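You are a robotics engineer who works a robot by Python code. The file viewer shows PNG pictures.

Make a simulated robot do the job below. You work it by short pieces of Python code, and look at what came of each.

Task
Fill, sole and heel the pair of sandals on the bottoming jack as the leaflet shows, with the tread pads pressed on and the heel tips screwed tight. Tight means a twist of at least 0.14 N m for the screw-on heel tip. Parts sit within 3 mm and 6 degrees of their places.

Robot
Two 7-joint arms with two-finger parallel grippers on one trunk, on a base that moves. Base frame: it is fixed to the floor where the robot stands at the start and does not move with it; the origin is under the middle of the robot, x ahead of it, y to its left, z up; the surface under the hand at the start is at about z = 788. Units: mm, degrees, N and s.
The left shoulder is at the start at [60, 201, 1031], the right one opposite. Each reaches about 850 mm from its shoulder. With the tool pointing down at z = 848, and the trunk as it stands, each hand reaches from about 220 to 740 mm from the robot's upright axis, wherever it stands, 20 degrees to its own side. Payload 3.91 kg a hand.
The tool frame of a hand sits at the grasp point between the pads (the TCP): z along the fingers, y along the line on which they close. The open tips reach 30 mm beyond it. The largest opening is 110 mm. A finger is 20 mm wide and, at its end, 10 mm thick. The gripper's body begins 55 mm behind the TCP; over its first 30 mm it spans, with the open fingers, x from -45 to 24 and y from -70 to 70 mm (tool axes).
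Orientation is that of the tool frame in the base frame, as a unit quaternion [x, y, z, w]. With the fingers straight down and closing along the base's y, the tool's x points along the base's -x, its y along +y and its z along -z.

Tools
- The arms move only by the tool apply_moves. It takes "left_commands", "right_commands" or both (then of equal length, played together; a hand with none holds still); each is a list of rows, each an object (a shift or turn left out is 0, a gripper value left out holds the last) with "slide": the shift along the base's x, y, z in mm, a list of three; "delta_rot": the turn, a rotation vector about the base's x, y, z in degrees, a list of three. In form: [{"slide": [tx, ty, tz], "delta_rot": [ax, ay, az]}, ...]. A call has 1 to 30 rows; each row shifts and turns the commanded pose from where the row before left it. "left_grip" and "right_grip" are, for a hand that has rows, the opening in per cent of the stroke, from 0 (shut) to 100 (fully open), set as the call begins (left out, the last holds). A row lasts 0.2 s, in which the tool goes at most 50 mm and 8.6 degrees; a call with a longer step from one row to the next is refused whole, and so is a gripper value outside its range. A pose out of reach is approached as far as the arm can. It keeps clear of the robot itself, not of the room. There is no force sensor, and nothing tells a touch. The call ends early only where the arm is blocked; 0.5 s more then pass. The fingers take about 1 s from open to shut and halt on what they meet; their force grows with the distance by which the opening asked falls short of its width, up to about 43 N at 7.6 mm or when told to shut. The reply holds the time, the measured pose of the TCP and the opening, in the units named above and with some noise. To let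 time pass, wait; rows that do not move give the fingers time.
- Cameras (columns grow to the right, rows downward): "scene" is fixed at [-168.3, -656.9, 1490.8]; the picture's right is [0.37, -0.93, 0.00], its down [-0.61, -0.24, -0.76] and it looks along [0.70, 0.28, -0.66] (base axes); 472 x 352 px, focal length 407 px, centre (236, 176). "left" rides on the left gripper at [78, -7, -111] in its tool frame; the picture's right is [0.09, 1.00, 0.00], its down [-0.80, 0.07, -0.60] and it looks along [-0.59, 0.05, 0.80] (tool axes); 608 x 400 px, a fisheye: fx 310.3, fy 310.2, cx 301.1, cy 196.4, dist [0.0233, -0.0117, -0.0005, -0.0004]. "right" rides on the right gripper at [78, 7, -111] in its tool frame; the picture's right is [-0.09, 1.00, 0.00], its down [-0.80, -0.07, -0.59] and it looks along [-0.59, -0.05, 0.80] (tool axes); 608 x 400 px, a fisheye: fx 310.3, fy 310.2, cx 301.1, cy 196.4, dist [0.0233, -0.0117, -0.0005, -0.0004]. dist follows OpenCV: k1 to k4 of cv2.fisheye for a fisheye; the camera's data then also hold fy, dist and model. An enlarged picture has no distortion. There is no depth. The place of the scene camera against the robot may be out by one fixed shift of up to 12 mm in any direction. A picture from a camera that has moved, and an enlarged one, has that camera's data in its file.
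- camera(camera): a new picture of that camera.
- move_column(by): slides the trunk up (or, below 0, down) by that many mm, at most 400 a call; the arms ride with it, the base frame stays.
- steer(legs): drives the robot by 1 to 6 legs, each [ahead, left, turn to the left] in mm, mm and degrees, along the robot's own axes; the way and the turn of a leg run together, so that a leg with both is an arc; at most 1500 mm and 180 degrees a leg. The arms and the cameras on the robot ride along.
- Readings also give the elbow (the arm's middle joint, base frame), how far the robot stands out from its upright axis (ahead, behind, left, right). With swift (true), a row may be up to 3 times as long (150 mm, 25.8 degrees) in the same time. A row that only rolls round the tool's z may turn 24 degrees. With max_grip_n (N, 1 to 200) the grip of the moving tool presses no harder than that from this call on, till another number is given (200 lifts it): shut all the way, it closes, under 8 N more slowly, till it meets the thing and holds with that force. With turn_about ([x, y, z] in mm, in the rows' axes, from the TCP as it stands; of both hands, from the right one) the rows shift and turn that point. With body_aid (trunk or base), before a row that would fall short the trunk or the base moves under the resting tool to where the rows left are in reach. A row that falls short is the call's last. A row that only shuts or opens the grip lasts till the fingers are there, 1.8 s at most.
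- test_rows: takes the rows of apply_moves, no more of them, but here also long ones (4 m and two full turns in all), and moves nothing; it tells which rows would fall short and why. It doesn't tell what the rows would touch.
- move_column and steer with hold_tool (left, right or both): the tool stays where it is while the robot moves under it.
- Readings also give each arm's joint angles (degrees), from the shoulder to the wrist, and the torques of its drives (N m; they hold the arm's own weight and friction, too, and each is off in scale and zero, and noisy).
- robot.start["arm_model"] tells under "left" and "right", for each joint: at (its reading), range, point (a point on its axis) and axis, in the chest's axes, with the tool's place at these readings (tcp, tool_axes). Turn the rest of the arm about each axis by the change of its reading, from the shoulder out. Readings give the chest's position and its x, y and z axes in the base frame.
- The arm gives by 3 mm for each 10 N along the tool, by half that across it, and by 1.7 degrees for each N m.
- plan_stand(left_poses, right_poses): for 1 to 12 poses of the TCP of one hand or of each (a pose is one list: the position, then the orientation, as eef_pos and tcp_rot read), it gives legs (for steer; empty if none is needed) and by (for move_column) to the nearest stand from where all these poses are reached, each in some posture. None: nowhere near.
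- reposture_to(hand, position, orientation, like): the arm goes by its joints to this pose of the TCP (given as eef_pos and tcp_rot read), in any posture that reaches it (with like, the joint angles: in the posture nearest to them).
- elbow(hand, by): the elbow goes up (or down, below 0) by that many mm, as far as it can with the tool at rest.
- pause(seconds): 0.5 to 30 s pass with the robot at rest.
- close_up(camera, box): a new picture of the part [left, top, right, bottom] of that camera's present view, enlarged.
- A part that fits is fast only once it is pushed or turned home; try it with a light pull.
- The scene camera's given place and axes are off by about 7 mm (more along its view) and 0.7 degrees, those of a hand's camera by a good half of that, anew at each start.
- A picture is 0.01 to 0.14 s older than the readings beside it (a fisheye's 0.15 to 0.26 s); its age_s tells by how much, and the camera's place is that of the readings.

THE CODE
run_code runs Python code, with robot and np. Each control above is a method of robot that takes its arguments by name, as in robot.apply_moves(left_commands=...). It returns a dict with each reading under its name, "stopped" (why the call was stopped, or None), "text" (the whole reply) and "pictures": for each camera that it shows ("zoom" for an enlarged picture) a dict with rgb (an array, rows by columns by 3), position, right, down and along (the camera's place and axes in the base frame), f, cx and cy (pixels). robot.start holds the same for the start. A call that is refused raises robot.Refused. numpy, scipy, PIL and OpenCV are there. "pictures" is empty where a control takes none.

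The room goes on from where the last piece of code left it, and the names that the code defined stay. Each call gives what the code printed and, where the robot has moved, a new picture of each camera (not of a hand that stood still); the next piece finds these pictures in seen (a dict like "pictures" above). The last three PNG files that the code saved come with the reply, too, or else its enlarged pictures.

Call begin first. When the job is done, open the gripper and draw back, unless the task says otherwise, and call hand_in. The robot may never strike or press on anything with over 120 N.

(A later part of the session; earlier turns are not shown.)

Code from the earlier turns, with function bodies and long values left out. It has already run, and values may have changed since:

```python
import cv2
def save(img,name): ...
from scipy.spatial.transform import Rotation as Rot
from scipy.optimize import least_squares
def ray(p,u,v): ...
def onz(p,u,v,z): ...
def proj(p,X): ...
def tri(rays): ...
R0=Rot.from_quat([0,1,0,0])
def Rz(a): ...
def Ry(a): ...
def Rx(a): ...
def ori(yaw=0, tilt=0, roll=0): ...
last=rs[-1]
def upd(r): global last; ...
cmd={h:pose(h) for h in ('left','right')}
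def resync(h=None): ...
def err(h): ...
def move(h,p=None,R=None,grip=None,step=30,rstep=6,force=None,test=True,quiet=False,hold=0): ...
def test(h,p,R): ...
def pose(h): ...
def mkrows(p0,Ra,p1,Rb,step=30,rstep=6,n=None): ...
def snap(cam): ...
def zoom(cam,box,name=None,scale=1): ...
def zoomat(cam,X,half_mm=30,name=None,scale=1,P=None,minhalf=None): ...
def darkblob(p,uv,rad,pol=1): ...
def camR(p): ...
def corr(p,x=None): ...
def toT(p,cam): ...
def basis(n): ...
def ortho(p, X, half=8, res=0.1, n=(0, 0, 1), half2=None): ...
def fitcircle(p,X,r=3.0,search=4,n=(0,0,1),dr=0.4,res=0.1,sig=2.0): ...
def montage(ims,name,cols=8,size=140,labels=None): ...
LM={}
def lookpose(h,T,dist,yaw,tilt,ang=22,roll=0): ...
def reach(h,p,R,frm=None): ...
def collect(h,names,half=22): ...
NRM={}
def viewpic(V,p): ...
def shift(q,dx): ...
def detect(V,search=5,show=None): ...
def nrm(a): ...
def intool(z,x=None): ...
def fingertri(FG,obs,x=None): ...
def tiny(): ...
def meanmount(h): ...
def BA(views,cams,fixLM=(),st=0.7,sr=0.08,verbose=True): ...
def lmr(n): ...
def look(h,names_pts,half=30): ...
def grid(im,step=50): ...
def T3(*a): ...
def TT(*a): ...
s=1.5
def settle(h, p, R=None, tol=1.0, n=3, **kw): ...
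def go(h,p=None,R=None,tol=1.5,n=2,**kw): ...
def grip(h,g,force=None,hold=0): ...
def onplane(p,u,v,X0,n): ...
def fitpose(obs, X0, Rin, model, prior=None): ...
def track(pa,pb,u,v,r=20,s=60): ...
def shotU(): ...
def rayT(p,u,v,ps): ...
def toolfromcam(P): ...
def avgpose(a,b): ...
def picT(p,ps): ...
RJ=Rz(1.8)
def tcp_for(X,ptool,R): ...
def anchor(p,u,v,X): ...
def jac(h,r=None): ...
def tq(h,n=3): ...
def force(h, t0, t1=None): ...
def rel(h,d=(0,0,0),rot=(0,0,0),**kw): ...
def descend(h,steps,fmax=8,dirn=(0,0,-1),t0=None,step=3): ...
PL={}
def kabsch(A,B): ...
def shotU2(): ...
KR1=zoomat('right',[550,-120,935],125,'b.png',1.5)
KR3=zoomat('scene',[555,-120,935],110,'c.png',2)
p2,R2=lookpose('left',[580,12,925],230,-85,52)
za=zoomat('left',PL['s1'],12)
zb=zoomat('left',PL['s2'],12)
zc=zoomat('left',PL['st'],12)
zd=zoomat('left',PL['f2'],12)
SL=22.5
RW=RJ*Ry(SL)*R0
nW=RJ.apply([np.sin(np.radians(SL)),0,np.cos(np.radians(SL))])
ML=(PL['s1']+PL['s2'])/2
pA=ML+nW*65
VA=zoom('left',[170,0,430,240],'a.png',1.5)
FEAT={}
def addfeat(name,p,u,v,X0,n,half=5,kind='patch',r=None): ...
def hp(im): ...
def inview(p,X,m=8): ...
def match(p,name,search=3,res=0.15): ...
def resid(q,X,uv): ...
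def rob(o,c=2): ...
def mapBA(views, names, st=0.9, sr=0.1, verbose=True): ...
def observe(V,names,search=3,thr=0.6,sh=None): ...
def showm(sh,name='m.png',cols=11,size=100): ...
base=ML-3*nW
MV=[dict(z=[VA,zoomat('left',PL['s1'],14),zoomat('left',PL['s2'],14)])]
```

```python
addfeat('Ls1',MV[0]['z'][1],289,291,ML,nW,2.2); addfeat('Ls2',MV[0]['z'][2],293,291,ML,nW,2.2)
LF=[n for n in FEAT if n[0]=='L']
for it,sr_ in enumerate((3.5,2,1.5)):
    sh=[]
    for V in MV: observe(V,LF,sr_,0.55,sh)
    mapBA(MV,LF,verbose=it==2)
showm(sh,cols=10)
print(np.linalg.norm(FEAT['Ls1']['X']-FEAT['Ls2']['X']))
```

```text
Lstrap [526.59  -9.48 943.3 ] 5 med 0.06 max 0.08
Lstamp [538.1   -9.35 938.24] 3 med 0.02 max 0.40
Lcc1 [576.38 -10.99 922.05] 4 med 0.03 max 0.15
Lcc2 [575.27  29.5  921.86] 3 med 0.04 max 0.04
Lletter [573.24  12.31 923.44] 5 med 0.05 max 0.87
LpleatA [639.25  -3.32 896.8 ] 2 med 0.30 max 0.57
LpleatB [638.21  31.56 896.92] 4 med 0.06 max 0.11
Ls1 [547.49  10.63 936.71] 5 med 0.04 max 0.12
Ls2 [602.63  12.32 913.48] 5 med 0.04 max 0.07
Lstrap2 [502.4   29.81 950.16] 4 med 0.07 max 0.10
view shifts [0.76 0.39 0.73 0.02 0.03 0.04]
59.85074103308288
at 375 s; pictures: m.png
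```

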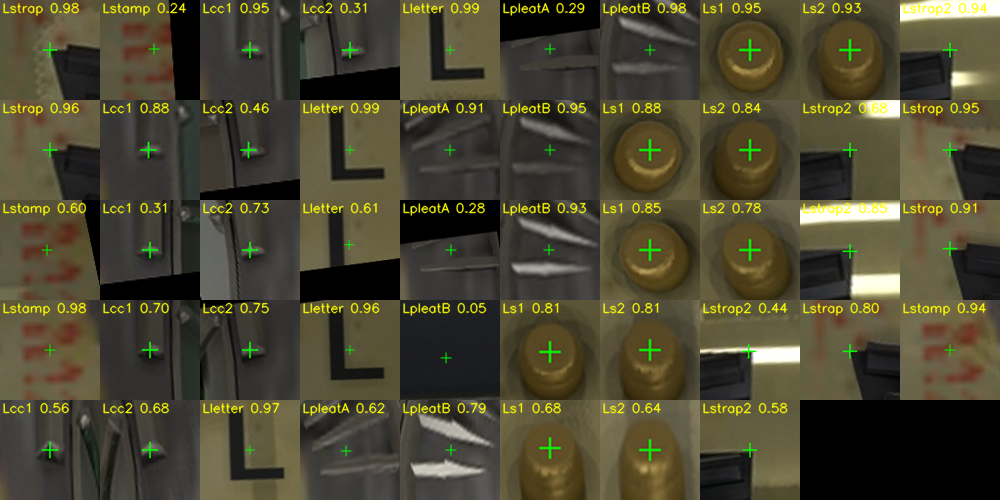

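```python
def fullview(p,F,search):
    X=F['X']; d=np.linalg.norm(X-p['position']); m=((F['r'] or F['half'])+search+0.5)*p['f']/d*1.15
    return inview(p,X,m)
def observe(V,names,search=3,thr=0.6,sh=None):
    V['obs']=[]; qs=[shift(z,V['dx']) if 'dx' in V else z for z in V['z']]
    for n in names:
        c=[i for i,q in enumerate(qs) if fullview(q,FEAT[n],min(search,1.5))]
        if not c: continue
        best=max(c,key=lambda i:qs[i]['f'])
        m=match(qs[best],n,search)
        if m is None: continue
        if sh is not None: sh.append((m[2],'%s %.2f'%(n,m[1])))
        if m[1]>thr: V['obs'].append((best,n,m[0]))
for n in LM:
    FEAT[n]=dict(X=LM[n].copy(),n=np.array(NRM.get(n,(0,0,1)),float),kind='circle',r=lmr(n),half=None)
def toolpose(q):
    c=intool(q); R=Rot.from_matrix(camR(q)@camR(c).T); return q['position']-R.apply(c['position']),R
LOC={}
def locate(h,names,boxes,search=3.5,thr=0.6,st=1.5,sr=0.12,wait=0.5,verbose=True):
    if wait: upd(robot.pause(seconds=wait))
    V=dict(z=[zoom(h,b) for b in boxes]); V['dx']=np.zeros(6)
    for it,s_ in enumerate((search,1.2)):
        sh=[]; observe(V,names,s_,thr,sh)
        if len(V['obs'])<2: showm(sh); raise RuntimeError('too few landmarks')
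        def res(x,c=2):
            qs=[shift(z,x) for z in V['z']]
            return np.concatenate([rob(np.concatenate([resid(qs[i],FEAT[n]['X'],uv) for i,n,uv in V['obs']])/0.08,c),x[:3]/st,x[3:]/sr])
        o=least_squares(lambda x:res(x,8),V['dx']); o=least_squares(res,o.x); V['dx']=o.x
    V['q']=[shift(z,V['dx']) for z in V['z']]; V['sh']=sh
    e={n:round(float(np.linalg.norm(resid(V['q'][i],FEAT[n]['X'],uv))),2) for i,n,uv in V['obs']}
    V['sd']=np.sqrt(np.diag(np.linalg.inv(o.jac.T@o.jac)))
    V['tool']=toolpose(V['q'][0]); V['e']=e; LOC[h]=V
    if verbose: print('  loc',V['tool'][0],'dx',V['dx'],'sd',V['sd'][:3],e)
    return V
def servo(h,p,R,names,boxes,tol=0.35,tolr=0.35,n=6,gain=0.8,ptool=(0,0,0),W=(1,1,1),**kw):
    # bring the tool point ptool to p by the hand camera
    p=np.asarray(p,float)
    for i in range(n+1):
        V=locate(h,names,boxes,verbose=False,**kw); pm,Rm=V['tool']
        e=p-(pm+Rm.apply(ptool)); er=(R*Rm.inv()).as_rotvec(degrees=True)
        print('  servo',i,'e',e,'er',er,'n',len(V['obs']),'res',max(V['e'].values()))
        if (np.abs(e*W).max()<tol and np.abs(er).max()<tolr) or i==n: break
        if np.linalg.norm(e)>8: raise RuntimeError('large error')
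        dr=0.6*er*(np.abs(er)>0.2)
        rel(h,gain*e-np.cross(np.radians(dr),Rm.apply(ptool)),dr)
    return V
def opening(mm): return mm/110*100
BX=[[170,0,430,240]]
a,b=LM['Lsh1'],LM['Lsh2']; pg=(a+b)/2+[0,0,27.3]; Rg=Rz(np.degrees(np.arctan2(*(b-a)[[1,0]])))*R0
go('left',[480,200,1030],RJ*R0); go('left',pg+[0,0,70],Rg,grip=opening(32)); go('left',pg+[0,0,12],Rg,step=12)
TRAY=['Lsh1','Lsh2','Lfelt1','Lfelt2','Lcork1','Lcork2','Lred','Lyel']
V=servo('left',pg+[0,0,12],Rg,TRAY,[[70,40,400,240],[230,70,380,230]])
print(V['e'],V['sd']); save(np.hstack([z['rgb'] for z in V['z']]),'a.png')
```

```text
left settled [ 480.14  200.71 1028.3 ] err [ 0.14  0.71 -1.7 ] [-0.04 -0.36  0.09]
left settled [439.57 317.78 895.4 ] err [-0.01  0.55 -0.62] [-0.02  0.11  0.12]
left settled [437.91 318.4  839.9 ] err [-1.67  1.16  1.88] [ 0.01 -0.58  0.12]
  servo 0 e [ 1.16 -0.47 -1.45] er [0.11 0.47 0.02] n 5 res 0.08
  servo 1 e [ 0.26 -0.47  0.07] er [0.07 0.36 0.02] n 5 res 0.07
  servo 2 e [0.01 0.63 0.  ] er [ 0.12 -0.27  0.02] n 5 res 0.1
  servo 3 e [-0.17 -0.13  0.59] er [ 0.12 -0.31  0.03] n 5 res 0.09
  servo 4 e [ 0.74 -0.2   0.13] er [0.14 0.34 0.02] n 5 res 0.09
  servo 5 e [-0.59 -1.39  0.24] er [0.17 0.42 0.03] n 5 res 0.1
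  servo 6 e [0.18 0.42 0.37] er [ 0.14 -0.42  0.03] n 5 res 0.08
{'Lsh2': 0.06, 'Lfelt1': 0.02, 'Lfelt2': 0.08, 'Lcork1': 0.03, 'Lcork2': 0.01} [0.29 0.27 0.23 0.08 0.1  0.05]
at 391 s; pictures: scene, left, a.png
```

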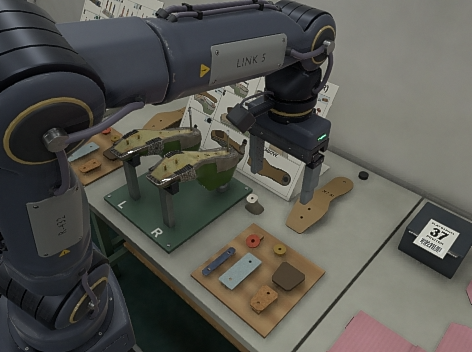

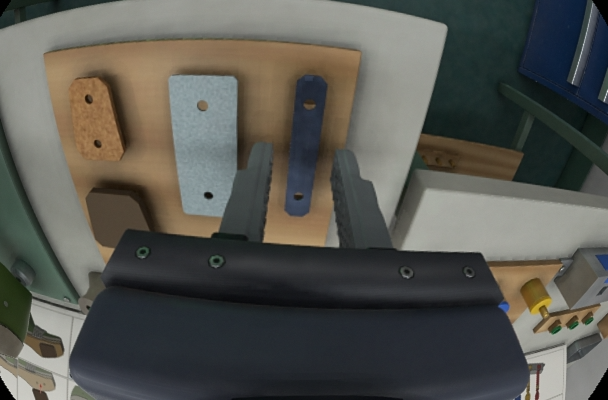

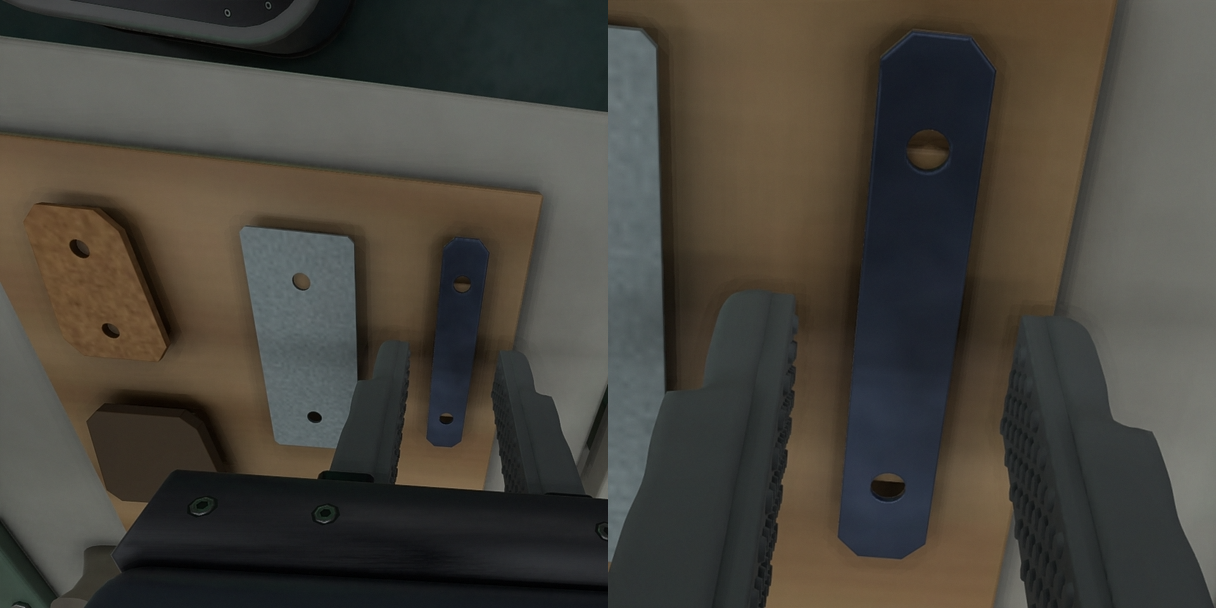

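```python
def servo(h,p,R,names,boxes,tol=0.35,tolr=0.7,n=6,gain=0.7,ptool=(0,0,0),W=(1,1,1),axes=None,**kw):
    p=np.asarray(p,float); A=np.eye(3) if axes is None else np.asarray(axes)
    for i in range(n+1):
        V=locate(h,names,boxes,verbose=False,**kw); pm,Rm=V['tool']
        e=p-(pm+Rm.apply(ptool)); er=(R*Rm.inv()).as_rotvec(degrees=True); ea=A@e
        print('  servo',i,'e',ea,'er',er,'n',len(V['obs']),'res',max(V['e'].values()))
        V['ok']=np.abs(ea*W).max()<tol and np.abs(er).max()<tolr
        if V['ok'] or i==n: break
        if np.linalg.norm(e)>8: raise RuntimeError('large error')
        dr=0.5*er*(np.abs(er)>0.8*tolr)
        rel(h,gain*e-np.cross(np.radians(dr),Rm.apply(ptool)),dr)
    return V
rel('left',(0,0,-12),step=4)
V=servo('left',pg,Rg,TRAY,[[70,40,400,240]],W=(0.4,0.6,1),tol=0.4)
if V['ok']:
    grip('left',0,force=12,hold=2)
    V=locate('left',TRAY,[[70,40,400,240]])
    G0=zoom('left',[230,70,380,230])
    rel('left',(0,0,25),step=5); upd(robot.pause(seconds=0.6))
    G1=zoom('left',[230,70,380,230]); save(np.hstack([G0['rgb'],G1['rgb']]),'a.png')
```

```text
servo 0 e [ 0.53 -0.89  0.38] er [ 0.1  -0.48  0.01] n 4 res 0.05
  servo 1 e [-0.17  0.52  0.03] er [ 0.14 -0.39  0.  ] n 4 res 0.07
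left grip -> 15.1 None err [-1.57  1.36  0.35] [-0.05 -0.38 -0.46]
  loc [440.01 317.38 825.71] dx [ 0.89 -0.54  0.64  0.02 -0.01  0.02] sd [0.28 0.26 0.28] {'Lfelt1': 0.05, 'Lfelt2': 0.03, 'Lcork1': 0.03, 'Lcork2': 0.01}
at 398 s; pictures: scene, left, a.png
```

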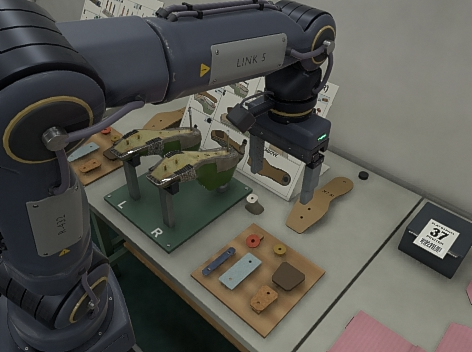

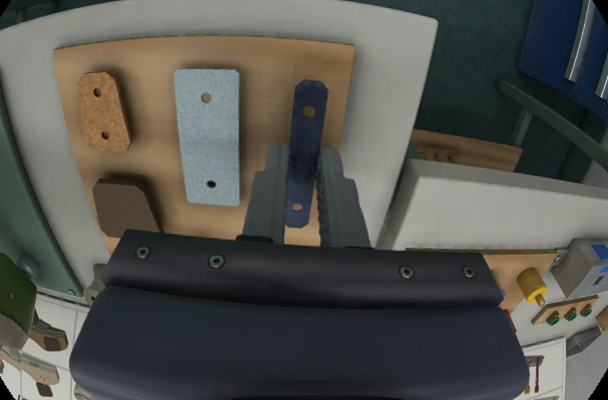

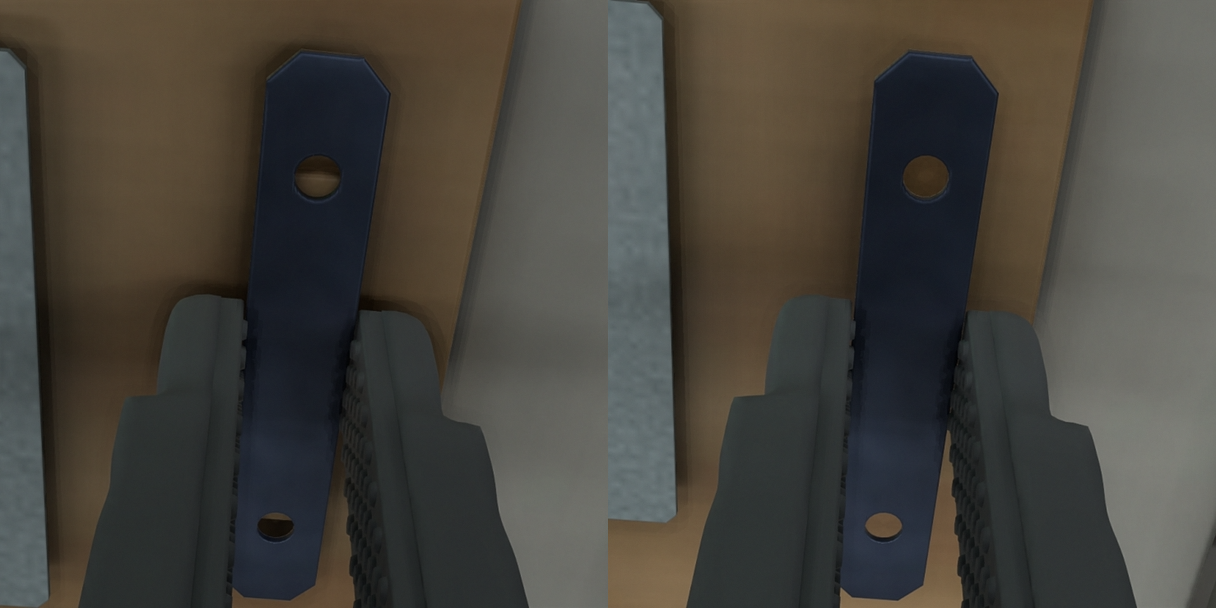

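```python
UP=(0,0,-1)
def inhand(h,guess,r,spacing=None,half=9,name='a.png',n=UP,search=2.5):
    P=intool(snap(h)); out=[];vis=[]
    for X in guess:
        X=np.asarray(X,float); z=intool(zoomat(h,X,half,P=P,minhalf=20))
        c=fitcircle(z,X,r,search,n,dr=0.2,res=0.06,sig=2.0); out.append(c); vis.append(c['vis'])
        print('  hole',c['X'],'r %.3f q %.2f sc %.1f'%(c['r'],c['q'],c['sc']))
    montage(vis,name,4,300)
    Xs=[c['X'] for c in out]
    if spacing:
        o=out[0]['ray'][0]; k=spacing/np.linalg.norm(Xs[0]-Xs[1]); Xs=[o+(X-o)*k for X in Xs]; print('  scaled',Xs[0],Xs[1],'r',[round(c['r']*k,3) for c in out])
    return Xs
HS=inhand('left',[(30,0,27.2),(-30,0,27.2)],3.0,60)
```

```text
hole [29.97 -0.17 27.2 ] r 3.003 q 0.69 sc 3.9
  hole [-30.17  -0.15  27.2 ] r 3.097 q 0.88 sc 4.4
  scaled [30.1  -0.19 26.87] [-29.9   -0.17  26.87] r [np.float64(2.996), np.float64(3.09)]
at 398 s; pictures: a.png
```

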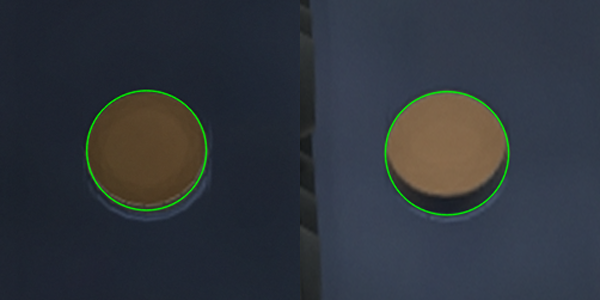

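```python
def waistframe(s):
    a,b=FEAT[s+'s1']['X'],FEAT[s+'s2']['X']; e=(b-a)/np.linalg.norm(b-a); l=np.cross([0,0,1],e); l/=np.linalg.norm(l); n=np.cross(e,l)
    return (a+b)/2,np.array([e,l,n]),Rot.from_matrix(np.array([e,l,n]).T)*R0
M,AX,RWl=waistframe('L'); print(M,AX)
pt=np.array([-0.05,-0.16,28.6])
rel('left',(0,0,190),step=25)
go('left',tcp_for(M+AX[2]*70,pt,RWl),RWl,step=25,rstep=4)
go('left',tcp_for(M+AX[2]*12,pt,RWl),RWl,step=12)
WB=[[170,0,430,240]]
LW=['Lstrap','Lstrap2','Lstamp','Lcc1','Lcc2','LpleatA','LpleatB']
V=locate('left',LW,WB); showm(V['sh']); save(cv2.resize(V['z'][0]['rgb'],None,fx=1.5,fy=1.5),'a.png')
print(AX@(V['tool'][0]+V['tool'][1].apply(pt)-M))
```

```text
[575.06  11.47 925.1 ] [[ 0.92  0.03 -0.39]
 [-0.03  1.    0.  ]
 [ 0.39  0.01  0.92]]
left settled [ 613.67   12.17 1017.3 ] err [ 0.41 -0.63  1.31] [0.06 0.16 0.17]
left settled [590.35  11.53 962.4 ] err [-0.41 -0.58 -0.13] [0.17 0.07 0.04]
  loc [590.53  11.55 963.32] dx [ 0.35 -0.4  -0.67  0.07 -0.12  0.1 ] sd [0.28 0.33 0.17] {'Lstrap': 0.04, 'Lstrap2': 0.06, 'Lstamp': 0.01, 'Lcc1': 0.06, 'LpleatB': 0.38}
[-0.57 -0.52 12.63]
at 408 s; pictures: scene, left, m.png, a.png
```

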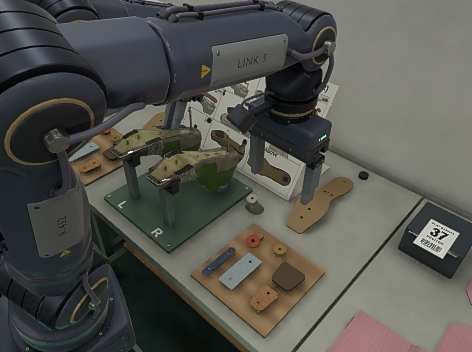

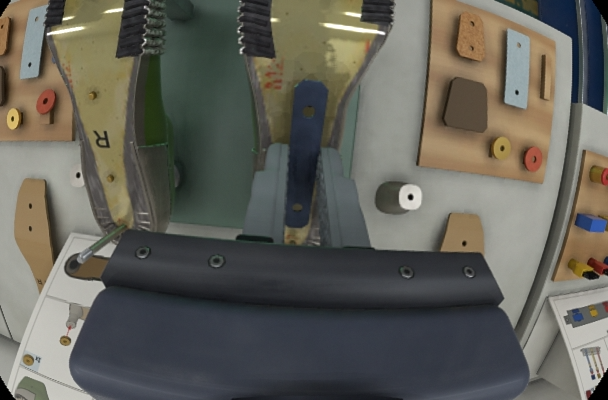

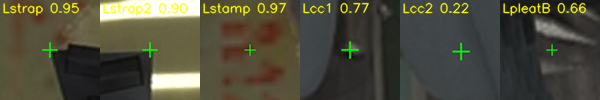

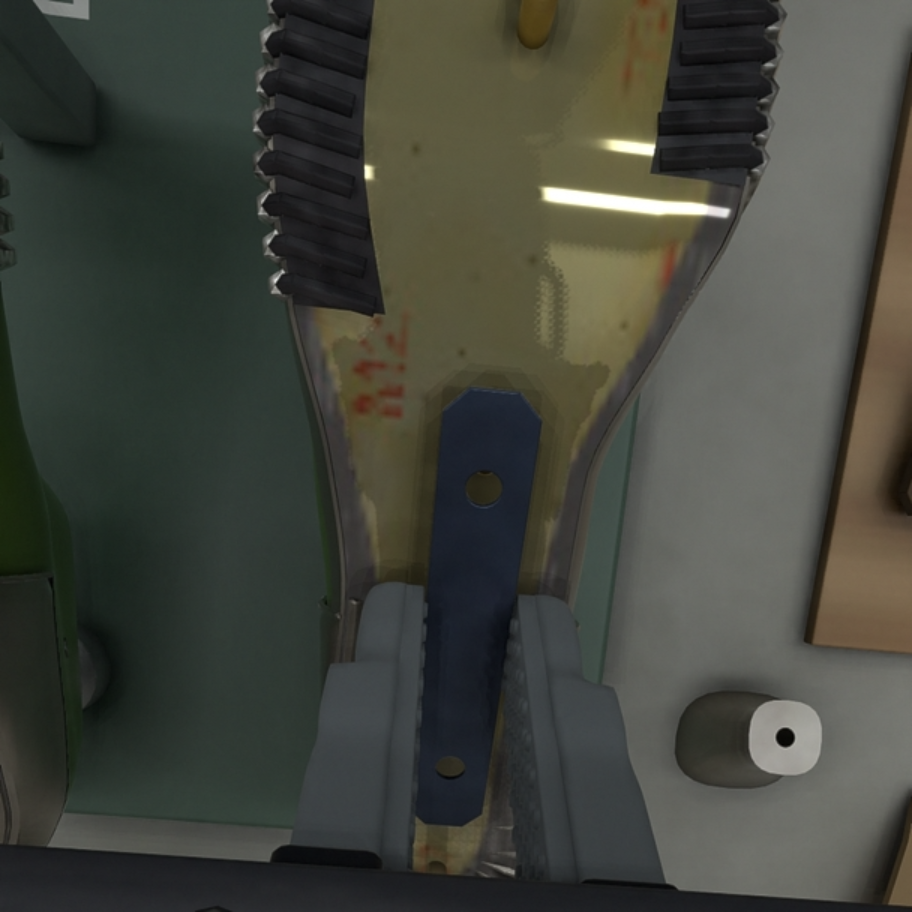

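```python
def holeview(h,V,holes,pins,name='a.png',half=7,rp=1.55,n=None):
    ims=[]; P=intool(snap(h))
    for X,Pn in zip(holes,pins):
        z=zoomat(h,np.asarray(X,float),half,P=P,minhalf=18); q=shift(z,V['dx']); im=z['rgb'].copy()
        im=np.clip((im/255.)**0.7*255,0,255).astype(np.uint8)
        e1,e2,_=basis(n if n is not None else (0,0,1))
        for t in np.linspace(0,2*np.pi,16,endpoint=False):
            uv=proj(q,Pn+rp*(np.cos(t)*e1+np.sin(t)*e2)); cv2.circle(im,(int(uv[0]*16),int(uv[1]*16)),14,(0,255,0),-1,cv2.LINE_AA,4)
        ims.append(im[104:504,104:504])
    save(np.hstack(ims),name)
LW=['Lstrap','Lstrap2','Lstamp','Lcc1']
rel('left',-AX[2]*9+AX[0]*0.5+AX[1]*0.5,step=4)
V=servo('left',M+AX[2]*2,RWl,LW,WB,ptool=pt,axes=AX,W=(1,1,0.4),tol=0.4)
holeview('left',V,HS,[FEAT['Ls1']['X'],FEAT['Ls2']['X']],n=AX[2])
```

```text
servo 0 e [-0.34  1.37 -2.12] er [-0.13 -0.11 -0.15] n 3 res 0.05
  servo 1 e [ 0.45  1.11 -0.69] er [-0.2  -0.03 -0.11] n 3 res 0.04
  servo 2 e [-0.68 -0.13  0.09] er [-0.16 -0.16 -0.16] n 4 res 0.06
  servo 3 e [ 0.44 -0.06  0.28] er [-0.1  -0.04 -0.13] n 4 res 0.04
  servo 4 e [-0.35 -0.69 -0.45] er [-0.13 -0.04 -0.18] n 4 res 0.04
  servo 5 e [-0.88 -0.55  0.03] er [-0.15 -0.13 -0.15] n 4 res 0.09
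  servo 6 e [0.56 0.2  1.47] er [-0.17 -0.12 -0.12] n 4 res 0.05
at 415 s; pictures: scene, left, a.png
```

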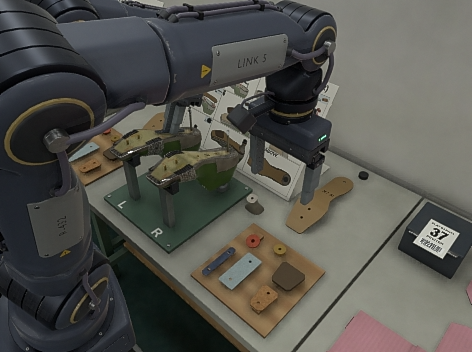

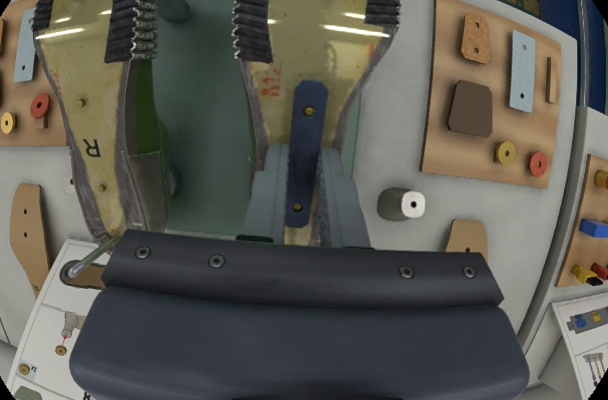

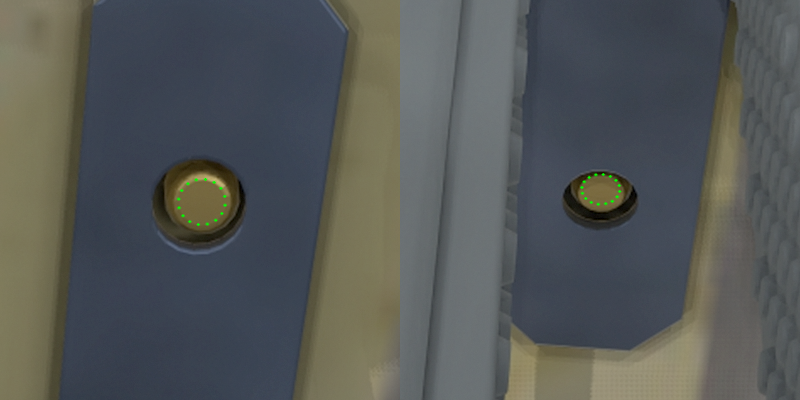

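```python
def press(h,target,AXs,names,boxes,pt,steps,fmax=4,gain=0.5,stopat=None,t0=None):
    # step along -AXs[2], steering sideways by the camera; prints the tool point in the axes AXs, from target
    t0=np.array(last[h+'_joint torques']) if t0 is None else t0
    V=LOC[h]; e=AXs@(V['tool'][0]+V['tool'][1].apply(pt)-target)
    for d in steps:
        rel(h,-AXs[2]*d-gain*(e[0]*AXs[0]+e[1]*AXs[1]),step=2)
        V=locate(h,names,boxes,verbose=False); e=AXs@(V['tool'][0]+V['tool'][1].apply(pt)-target); F=AXs@force(h,t0)
        print('  step',d,'at',e,'F',F,'n',len(V['obs']),'res',max(V['e'].values()))
        if F[2]>fmax or (stopat is not None and e[2]<stopat): break
    return V
V=press('left',M,AX,LW,WB,pt,[1.2,1,1,1],fmax=3,stopat=-2.2)
holeview('left',V,HS,[FEAT['Ls1']['X'],FEAT['Ls2']['X']],n=AX[2])
```

```text
step 1.2 at [-0.09  0.21 -0.24] F [-0.23  0.06  0.2 ] n 4 res 0.06
  step 1 at [-0.28 -0.5  -1.07] F [-0.37  0.27  0.21] n 4 res 0.04
  step 1 at [ 0.33 -0.31 -1.1 ] F [-3.06 -0.91  0.85] n 4 res 0.05
  step 1 at [ 0.34  0.19 -1.21] F [-2.45 -0.68  4.05] n 4 res 0.04
at 419 s; pictures: scene, a.png
```

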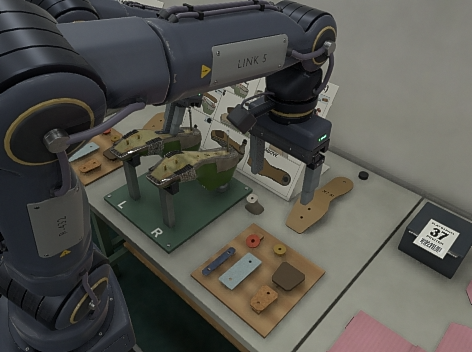

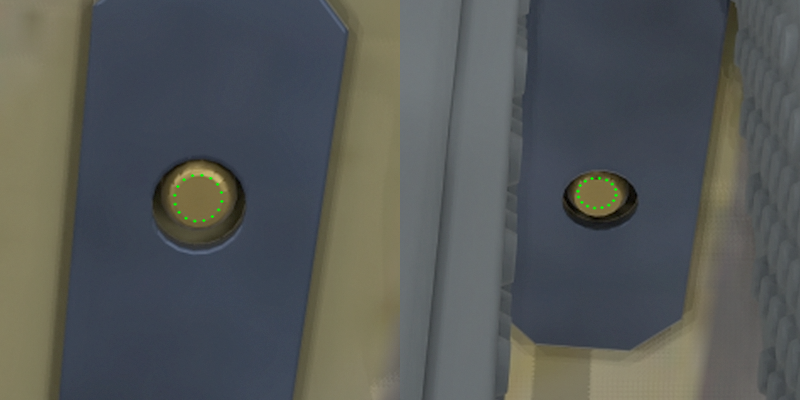

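```python
rel('left',AX[2]*0.7)
grip('left',opening(24),hold=3)
rel('left',AX[2]*25,step=6)
V=locate('left',LW+['Lcc2','LpleatB'],WB)
za=shift(zoomat('left',FEAT['Ls1']['X'],9),V['dx']); zb=shift(zoomat('left',FEAT['Ls2']['X'],9),V['dx'])
save(np.hstack([za['rgb'],zb['rgb']]),'a.png')
zoomat('scene',M,50,'b.png',2)
```

```text
left grip -> 24.5 None err [ 1.28 -0.93  2.47] [0.09 0.05 0.17]
  loc [595.15  11.28 972.55] dx [ 0.63 -0.13  0.1   0.01  0.06  0.11] sd [0.3  0.34 0.18] {'Lstrap': 0.03, 'Lstrap2': 0.16, 'Lstamp': 0.04, 'Lcc1': 0.03, 'Lcc2': 0.14, 'LpleatB': 0.07}
at 423 s; pictures: scene, left, a.png, b.png
```

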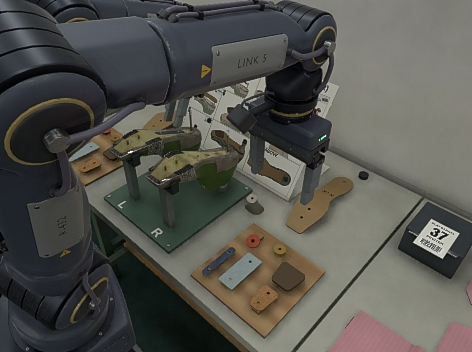

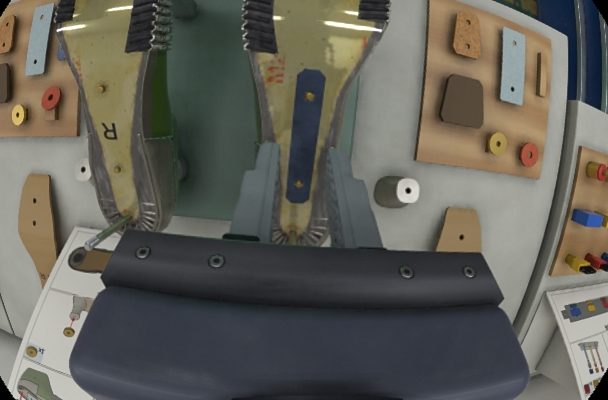

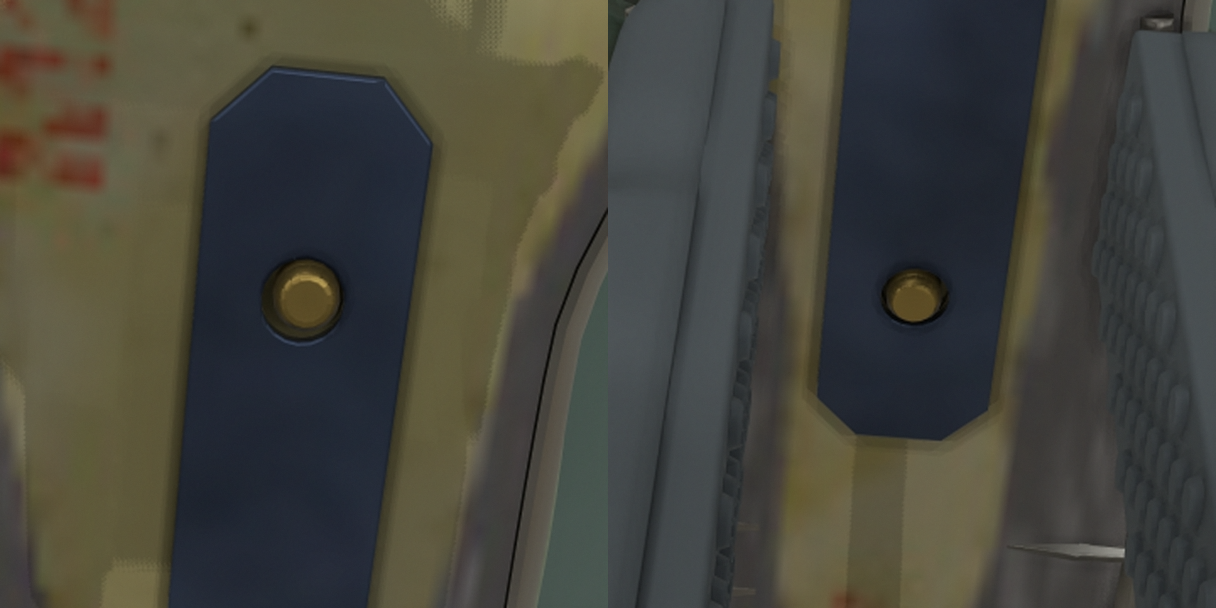

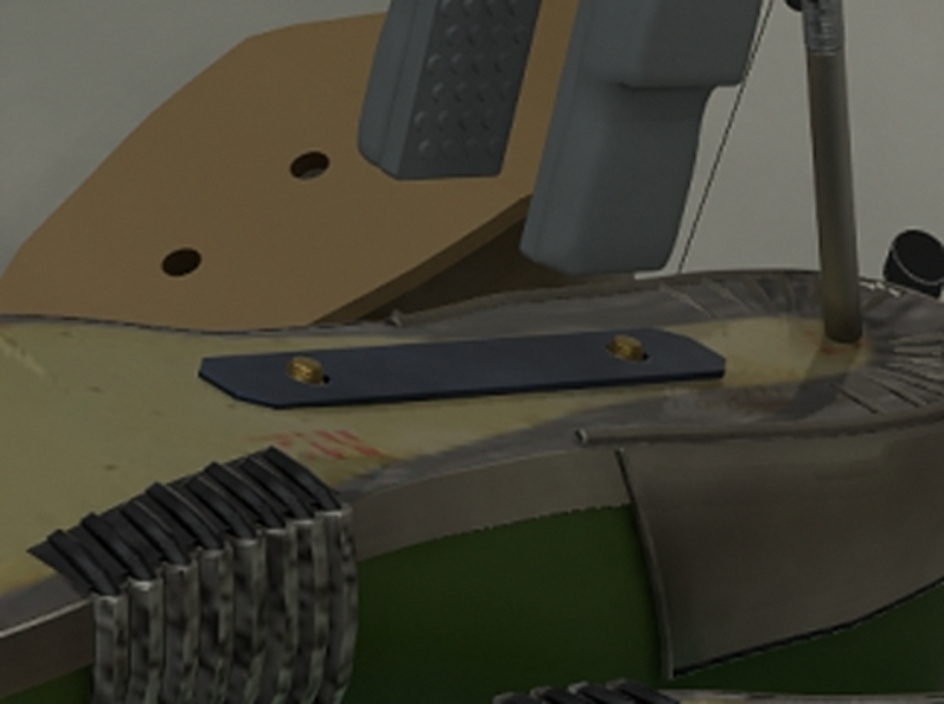

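```python
rel('left',AX[2]*70,step=20)
go('left',[480,250,1020],RJ*R0,grip=opening(56))
PR={}
PR['f1']=TT((KR1,s,426,192),(KR3,2,224,424));PR['f2']=TT((KR1,s,433,324),(KR3,2,303,380))
PR['s1']=TT((KR1,s,444,502),(KR3,2,461,354));PR['s2']=TT((KR1,s,449,609),(KR3,2,588,337));PR['st']=TT((KR1,s,461,758),(KR3,2,673,175))
MR=(PR['s1']+PR['s2'])/2; pA=MR+nW*60
go('right',pA+[0,0,70],RW,grip=opening(90)); go('right',pA,RW,step=15); upd(robot.pause(seconds=0.8))
VAr=zoom('right',[170,0,430,240],'a.png',1.5)
MVr=[dict(z=[VAr,zoomat('right',PR['s1'],14),zoomat('right',PR['s2'],14)])]
save(np.hstack([MVr[0]['z'][1]['rgb'],MVr[0]['z'][2]['rgb']]),'b.png')
for d,R in [((0,40,15),RW),((0,-45,10),RW),((-45,0,35),RW),((-75,0,50),RJ*R0)]:
    go('right',pA+d,R,step=20); upd(robot.pause(seconds=0.6))
    MVr.append(dict(z=[zoomat('right',MR+[-10,0,5],80),zoomat('right',PR['s1'],14),zoomat('right',PR['s2'],14)]))
```

```text
left settled [ 481.13  250.01 1019.8 ] err [ 1.13  0.01 -0.2 ] [-0.05  0.22  0.21]
[ 460.18 -122.09  960.7 ] [0.24 0.24]
[ 490.13 -121.33  960.16] [0.58 0.58]
[ 551.39 -119.24  935.74] [0.09 0.09]
[ 606.21 -117.8   912.62] [0.01 0.01]
[ 646.07 -116.48  956.36] [0.25 0.25]
right settled [ 601.87 -118.49 1049.6 ] err [ 0.11 -0.69 -0.01] [0.02 0.12 0.15]
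right settled [ 601.73 -118.43  979.4 ] err [-0.02 -0.64 -0.21] [ 0.04 -0.1   0.03]
right settled [602.93 -78.03 994.3 ] err [ 1.18 -0.23 -0.31] [-0.12  0.21  0.18]
right settled [ 600.87 -162.27  988.9 ] err [-0.88  0.53 -0.71] [ 0.18 -0.07  0.12]
right settled [ 555.9 -118.5 1015.2] err [-0.85 -0.71  0.59] [0.02 0.01 0.04]
right settled [ 529.  -119.1 1029.3] err [ 2.25 -1.3  -0.31] [-0.06 -0.25 -0.38]
at 444 s; pictures: scene, right, left, a.png, b.png
```

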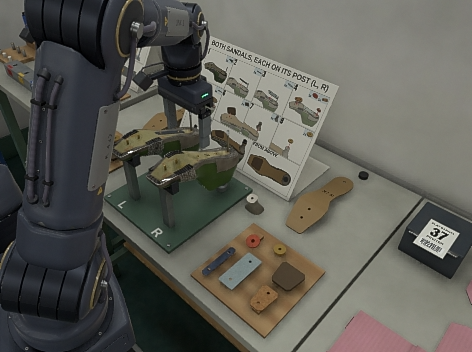

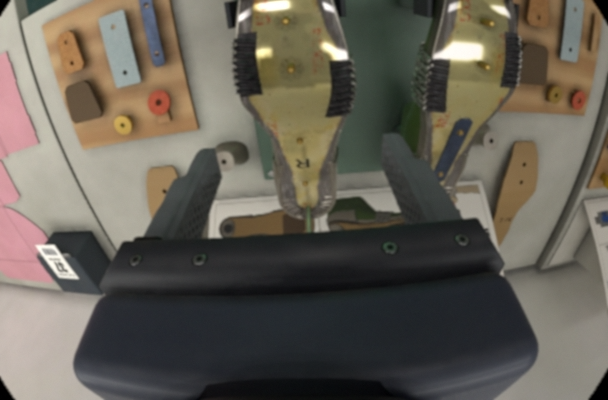

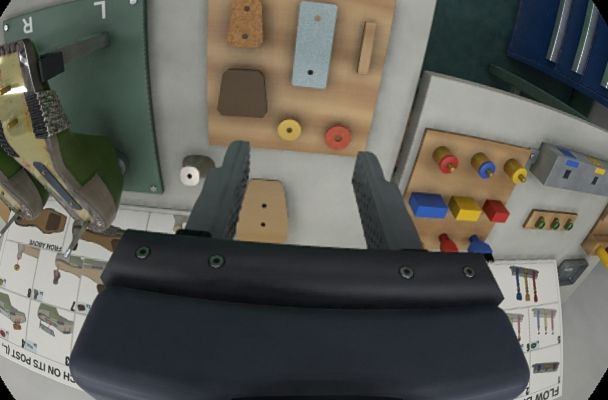

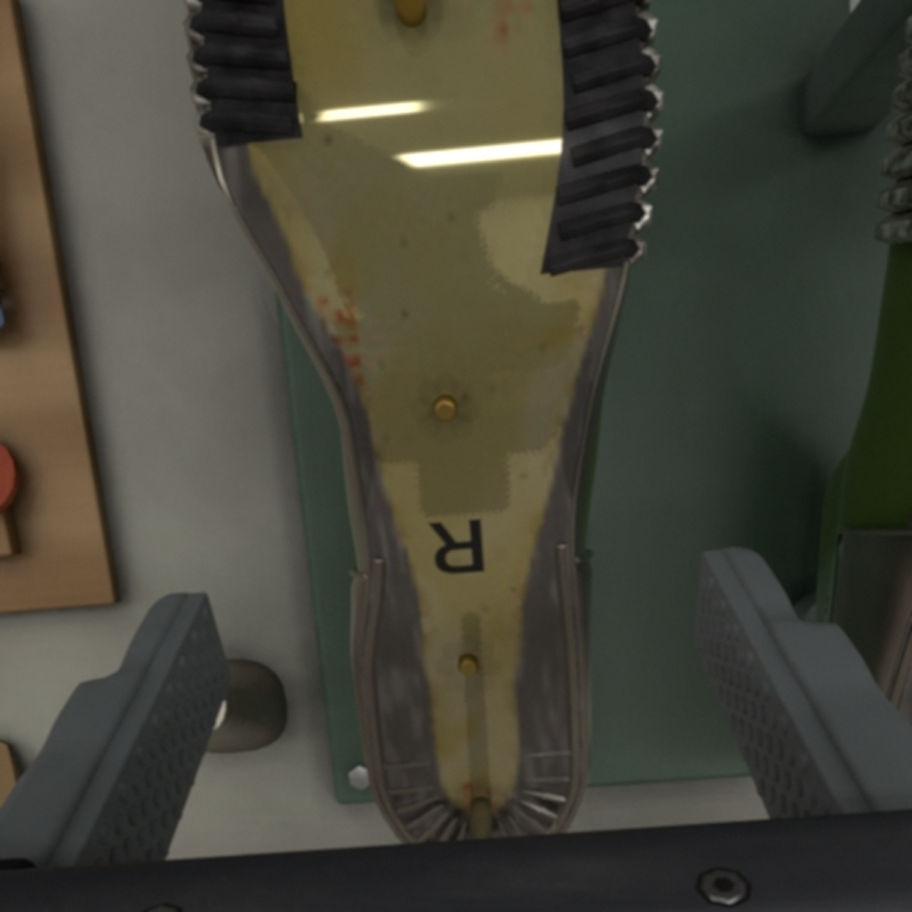

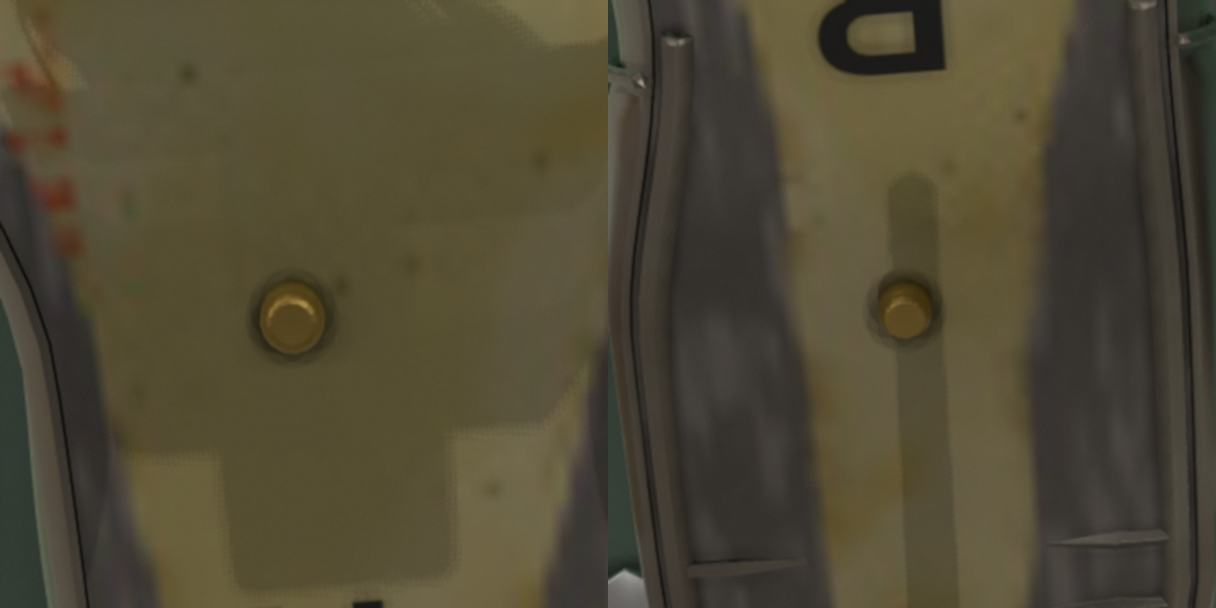

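```python
base=MR-2.6*nW
for nm,(u,v,hf) in dict(Rstrap=(542,272,4),Rstamp=(343,335,6),Rcc1=(562,547,3.5),Rcc2=(378,561,3.5),Rletter=(458,546,7),RpleatA=(545,790,5),RpleatB=(412,795,5),Rdot=(405,314,2.5)).items():
    addfeat(nm,VAr,u/1.5,v/1.5,base,nW,hf)
addfeat('Rstrap2',VAr,301/1.5,137/1.5,[0,0,949.5],[0,0,1],4)
addfeat('Rs1',MVr[0]['z'][1],292.5,323,MR,nW,2.2); addfeat('Rs2',MVr[0]['z'][2],906-608,317,MR,nW,2.2)
RF=['Rstrap','Rstamp','Rcc1','Rcc2','Rletter','RpleatA','RpleatB','Rdot','Rstrap2','Rs1','Rs2']
for it,sr_ in enumerate((3.5,2,1.5)):
    sh=[]
    for V in MVr: observe(V,RF,sr_,0.55,sh)
    mapBA(MVr,RF,verbose=it==2)
print(np.linalg.norm(FEAT['Rs1']['X']-FEAT['Rs2']['X']))
a,b=LM['Rsh1'],LM['Rsh2']; pg=(a+b)/2+[0,0,27.6]; Rg=Rz(np.degrees(np.arctan2(*(b-a)[[1,0]])))*R0
go('right',[470,-290,1030],RJ*R0); go('right',pg+[0,0,70],Rg,grip=opening(30)); go('right',pg+[0,0,10],Rg,step=12)
TRAYR=['Rsh1','Rsh2','Rfelt1','Rfelt2','Rcork1','Rcork2','Ryel']
V=servo('right',pg+[0,0,10],Rg,TRAYR,[[70,40,400,240]],tol=0.8)
print(V['e']); showm(V['sh'])
```

```text
Rstrap [ 529.08 -100.26  942.82] 5 med 0.02 max 0.12
Rstamp [ 537.23 -137.93  939.5 ] 5 med 0.05 max 0.10
Rcc1 [579.26 -95.56 921.  ] 3 med 0.03 max 0.03
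Rcc2 [ 580.46 -136.32  921.78] 5 med 0.04 max 0.08
Rletter [ 577.97 -118.43  922.79] 5 med 0.03 max 0.04
RpleatA [643.19 -99.38 895.72] 4 med 0.21 max 0.66
RpleatB [ 642.88 -134.3   896.59] 4 med 0.08 max 0.19
Rdot [ 534.46 -125.83  940.68] 5 med 0.04 max 0.06
Rstrap2 [ 507.36 -141.39  949.42] 4 med 0.04 max 0.06
Rs1 [ 551.42 -119.34  936.2 ] 5 med 0.06 max 0.08
Rs2 [ 606.57 -117.51  913.03] 5 med 0.02 max 0.04
view shifts [0.72 0.75 0.78 0.04 0.05 0.03]
59.849854268762364
right settled [ 470.44 -290.34 1029.8 ] err [ 0.44 -0.34 -0.2 ] [ 0.02 -0.11  0.09]
right settled [ 458.21 -282.18  894.1 ] err [ 0.5  -0.16 -0.43] [-0.31 -0.18  0.01]
right settled [ 458.91 -282.32  834.8 ] err [ 1.21 -0.3   0.27] [ 0.27 -0.18  0.12]
Traceback (most recent call last):
  File "code68", line 15, in <module>
    V=servo('right',pg+[0,0,10],Rg,TRAYR,[[70,40,400,240]],tol=0.8)
  File "code61", line 4, in servo
    V=locate(h,names,boxes,verbose=False,**kw); pm,Rm=V['tool']
  File "code60", line 24, in locate
    if len(V['obs'])<2: showm(sh); raise RuntimeError('too few landmarks')
                                   ^^^^^^^^^^^^^^^^^^^^^^^^^^^^^^^^^^^^^^^
RuntimeError: too few landmarks
at 452 s; pictures: scene, right, m.png
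```

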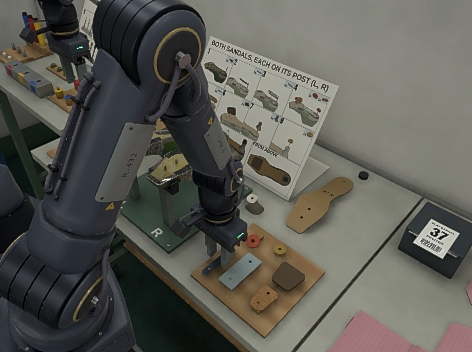

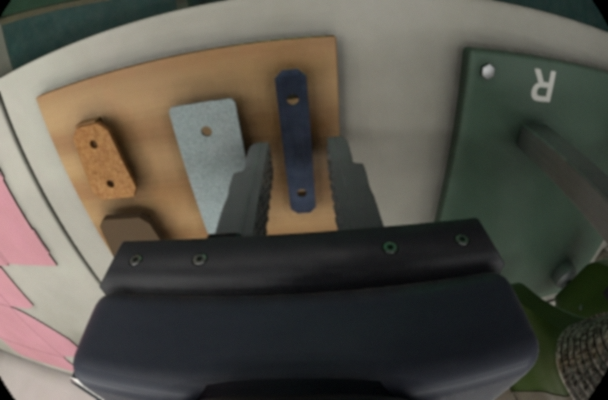

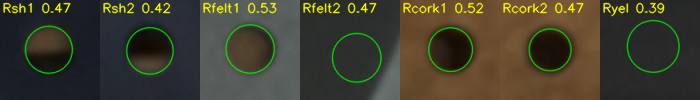

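```python
_match=match
def match(p,name,search=3,res=0.15):
    F=FEAT[name]
    if F['kind']!='circle': return _match(p,name,search,res)
    if not inview(p,F['X'],12): return None
    c=fitcircle(p,F['X'],F['r'],search,F['n'],dr=0.15)
    im,_=ortho(p,c['X'],F['r']*1.6,0.1,F['n']); g=np.log(cv2.GaussianBlur(im.astype(np.float32),(0,0),1)+12); N=im.shape[0]//2
    th=np.linspace(0,2*np.pi,32,endpoint=False); r=F['r']/0.1
    smp=lambda k:g[np.round(N+k*r*np.sin(th)).astype(int),np.round(N+k*r*np.cos(th)).astype(int)]
    con=np.percentile(np.linalg.norm(smp(0.78)-smp(1.25),axis=1),25)
    return c['uv'],(min(1,c['q']+0.1) if con>0.13 else 0),c['vis']
grip('right',opening(26))
BR=[[70,60,260,220],[220,70,370,220]]
TRAYR=['Rsh1','Rsh2','Rfelt1','Rcork1','Rcork2']
V=servo('right',pg+[0,0,10],Rg,TRAYR,BR,tol=0.8)
print(V['e'],V['sd']); showm(V['sh'])
rel('right',(0,0,-10),step=4)
V=servo('right',pg,Rg,TRAYR,BR,W=(0.4,0.6,1),tol=0.4)
if V['ok']:
    grip('right',0,force=12,hold=2)
    V=locate('right',TRAYR[2:],BR[:1])
    G0=zoom('right',[230,70,380,230])
    rel('right',(0,0,25),step=5); upd(robot.pause(seconds=0.6))
    G1=zoom('right',[230,70,380,230]); save(np.hstack([G0['rgb'],G1['rgb']]),'b.png')
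    HS=inhand('right',[(30,0,27.5),(-30,0,27.5)],3.0,60)
```

```text
right grip -> 25.7 None err [1.2  0.78 0.67] [ 0.27 -0.18  0.01]
  servo 0 e [-0.08 -1.03  0.9 ] er [-0.12  0.2   0.01] n 5 res 0.09
  servo 1 e [-0.52  0.74  0.44] er [-0.2   0.17 -0.02] n 5 res 0.1
{'Rsh1': 0.1, 'Rsh2': 0.06, 'Rfelt1': 0.06, 'Rcork1': 0.06, 'Rcork2': 0.07} [0.29 0.25 0.25 0.08 0.1  0.05]
  servo 0 e [-1.94  1.44 -0.34] er [-0.18  0.28 -0.03] n 5 res 0.14
  servo 1 e [-0.05 -0.12  0.17] er [-0.2   0.11 -0.02] n 5 res 0.1
right grip -> 15.4 None err [ 2.81 -0.51  1.08] [0.2  0.16 0.12]
  loc [ 457.98 -281.65  824.89] dx [-2.08  0.31 -0.63  0.02 -0.01 -0.03] sd [0.33 0.27 0.4 ] {'Rfelt1': 0.01, 'Rcork1': 0.07, 'Rcork2': 0.06}
  hole [30.37  0.17 27.5 ] r 2.956 q 0.60 sc 4.6
  hole [-29.17   0.22  27.5 ] r 2.755 q 0.50 sc 4.5
  scaled [29.97  0.12 28.64] [-30.03   0.17  28.64] r [np.float64(2.979), np.float64(2.777)]
at 461 s; pictures: scene, right, m.png, b.png, a.png
```

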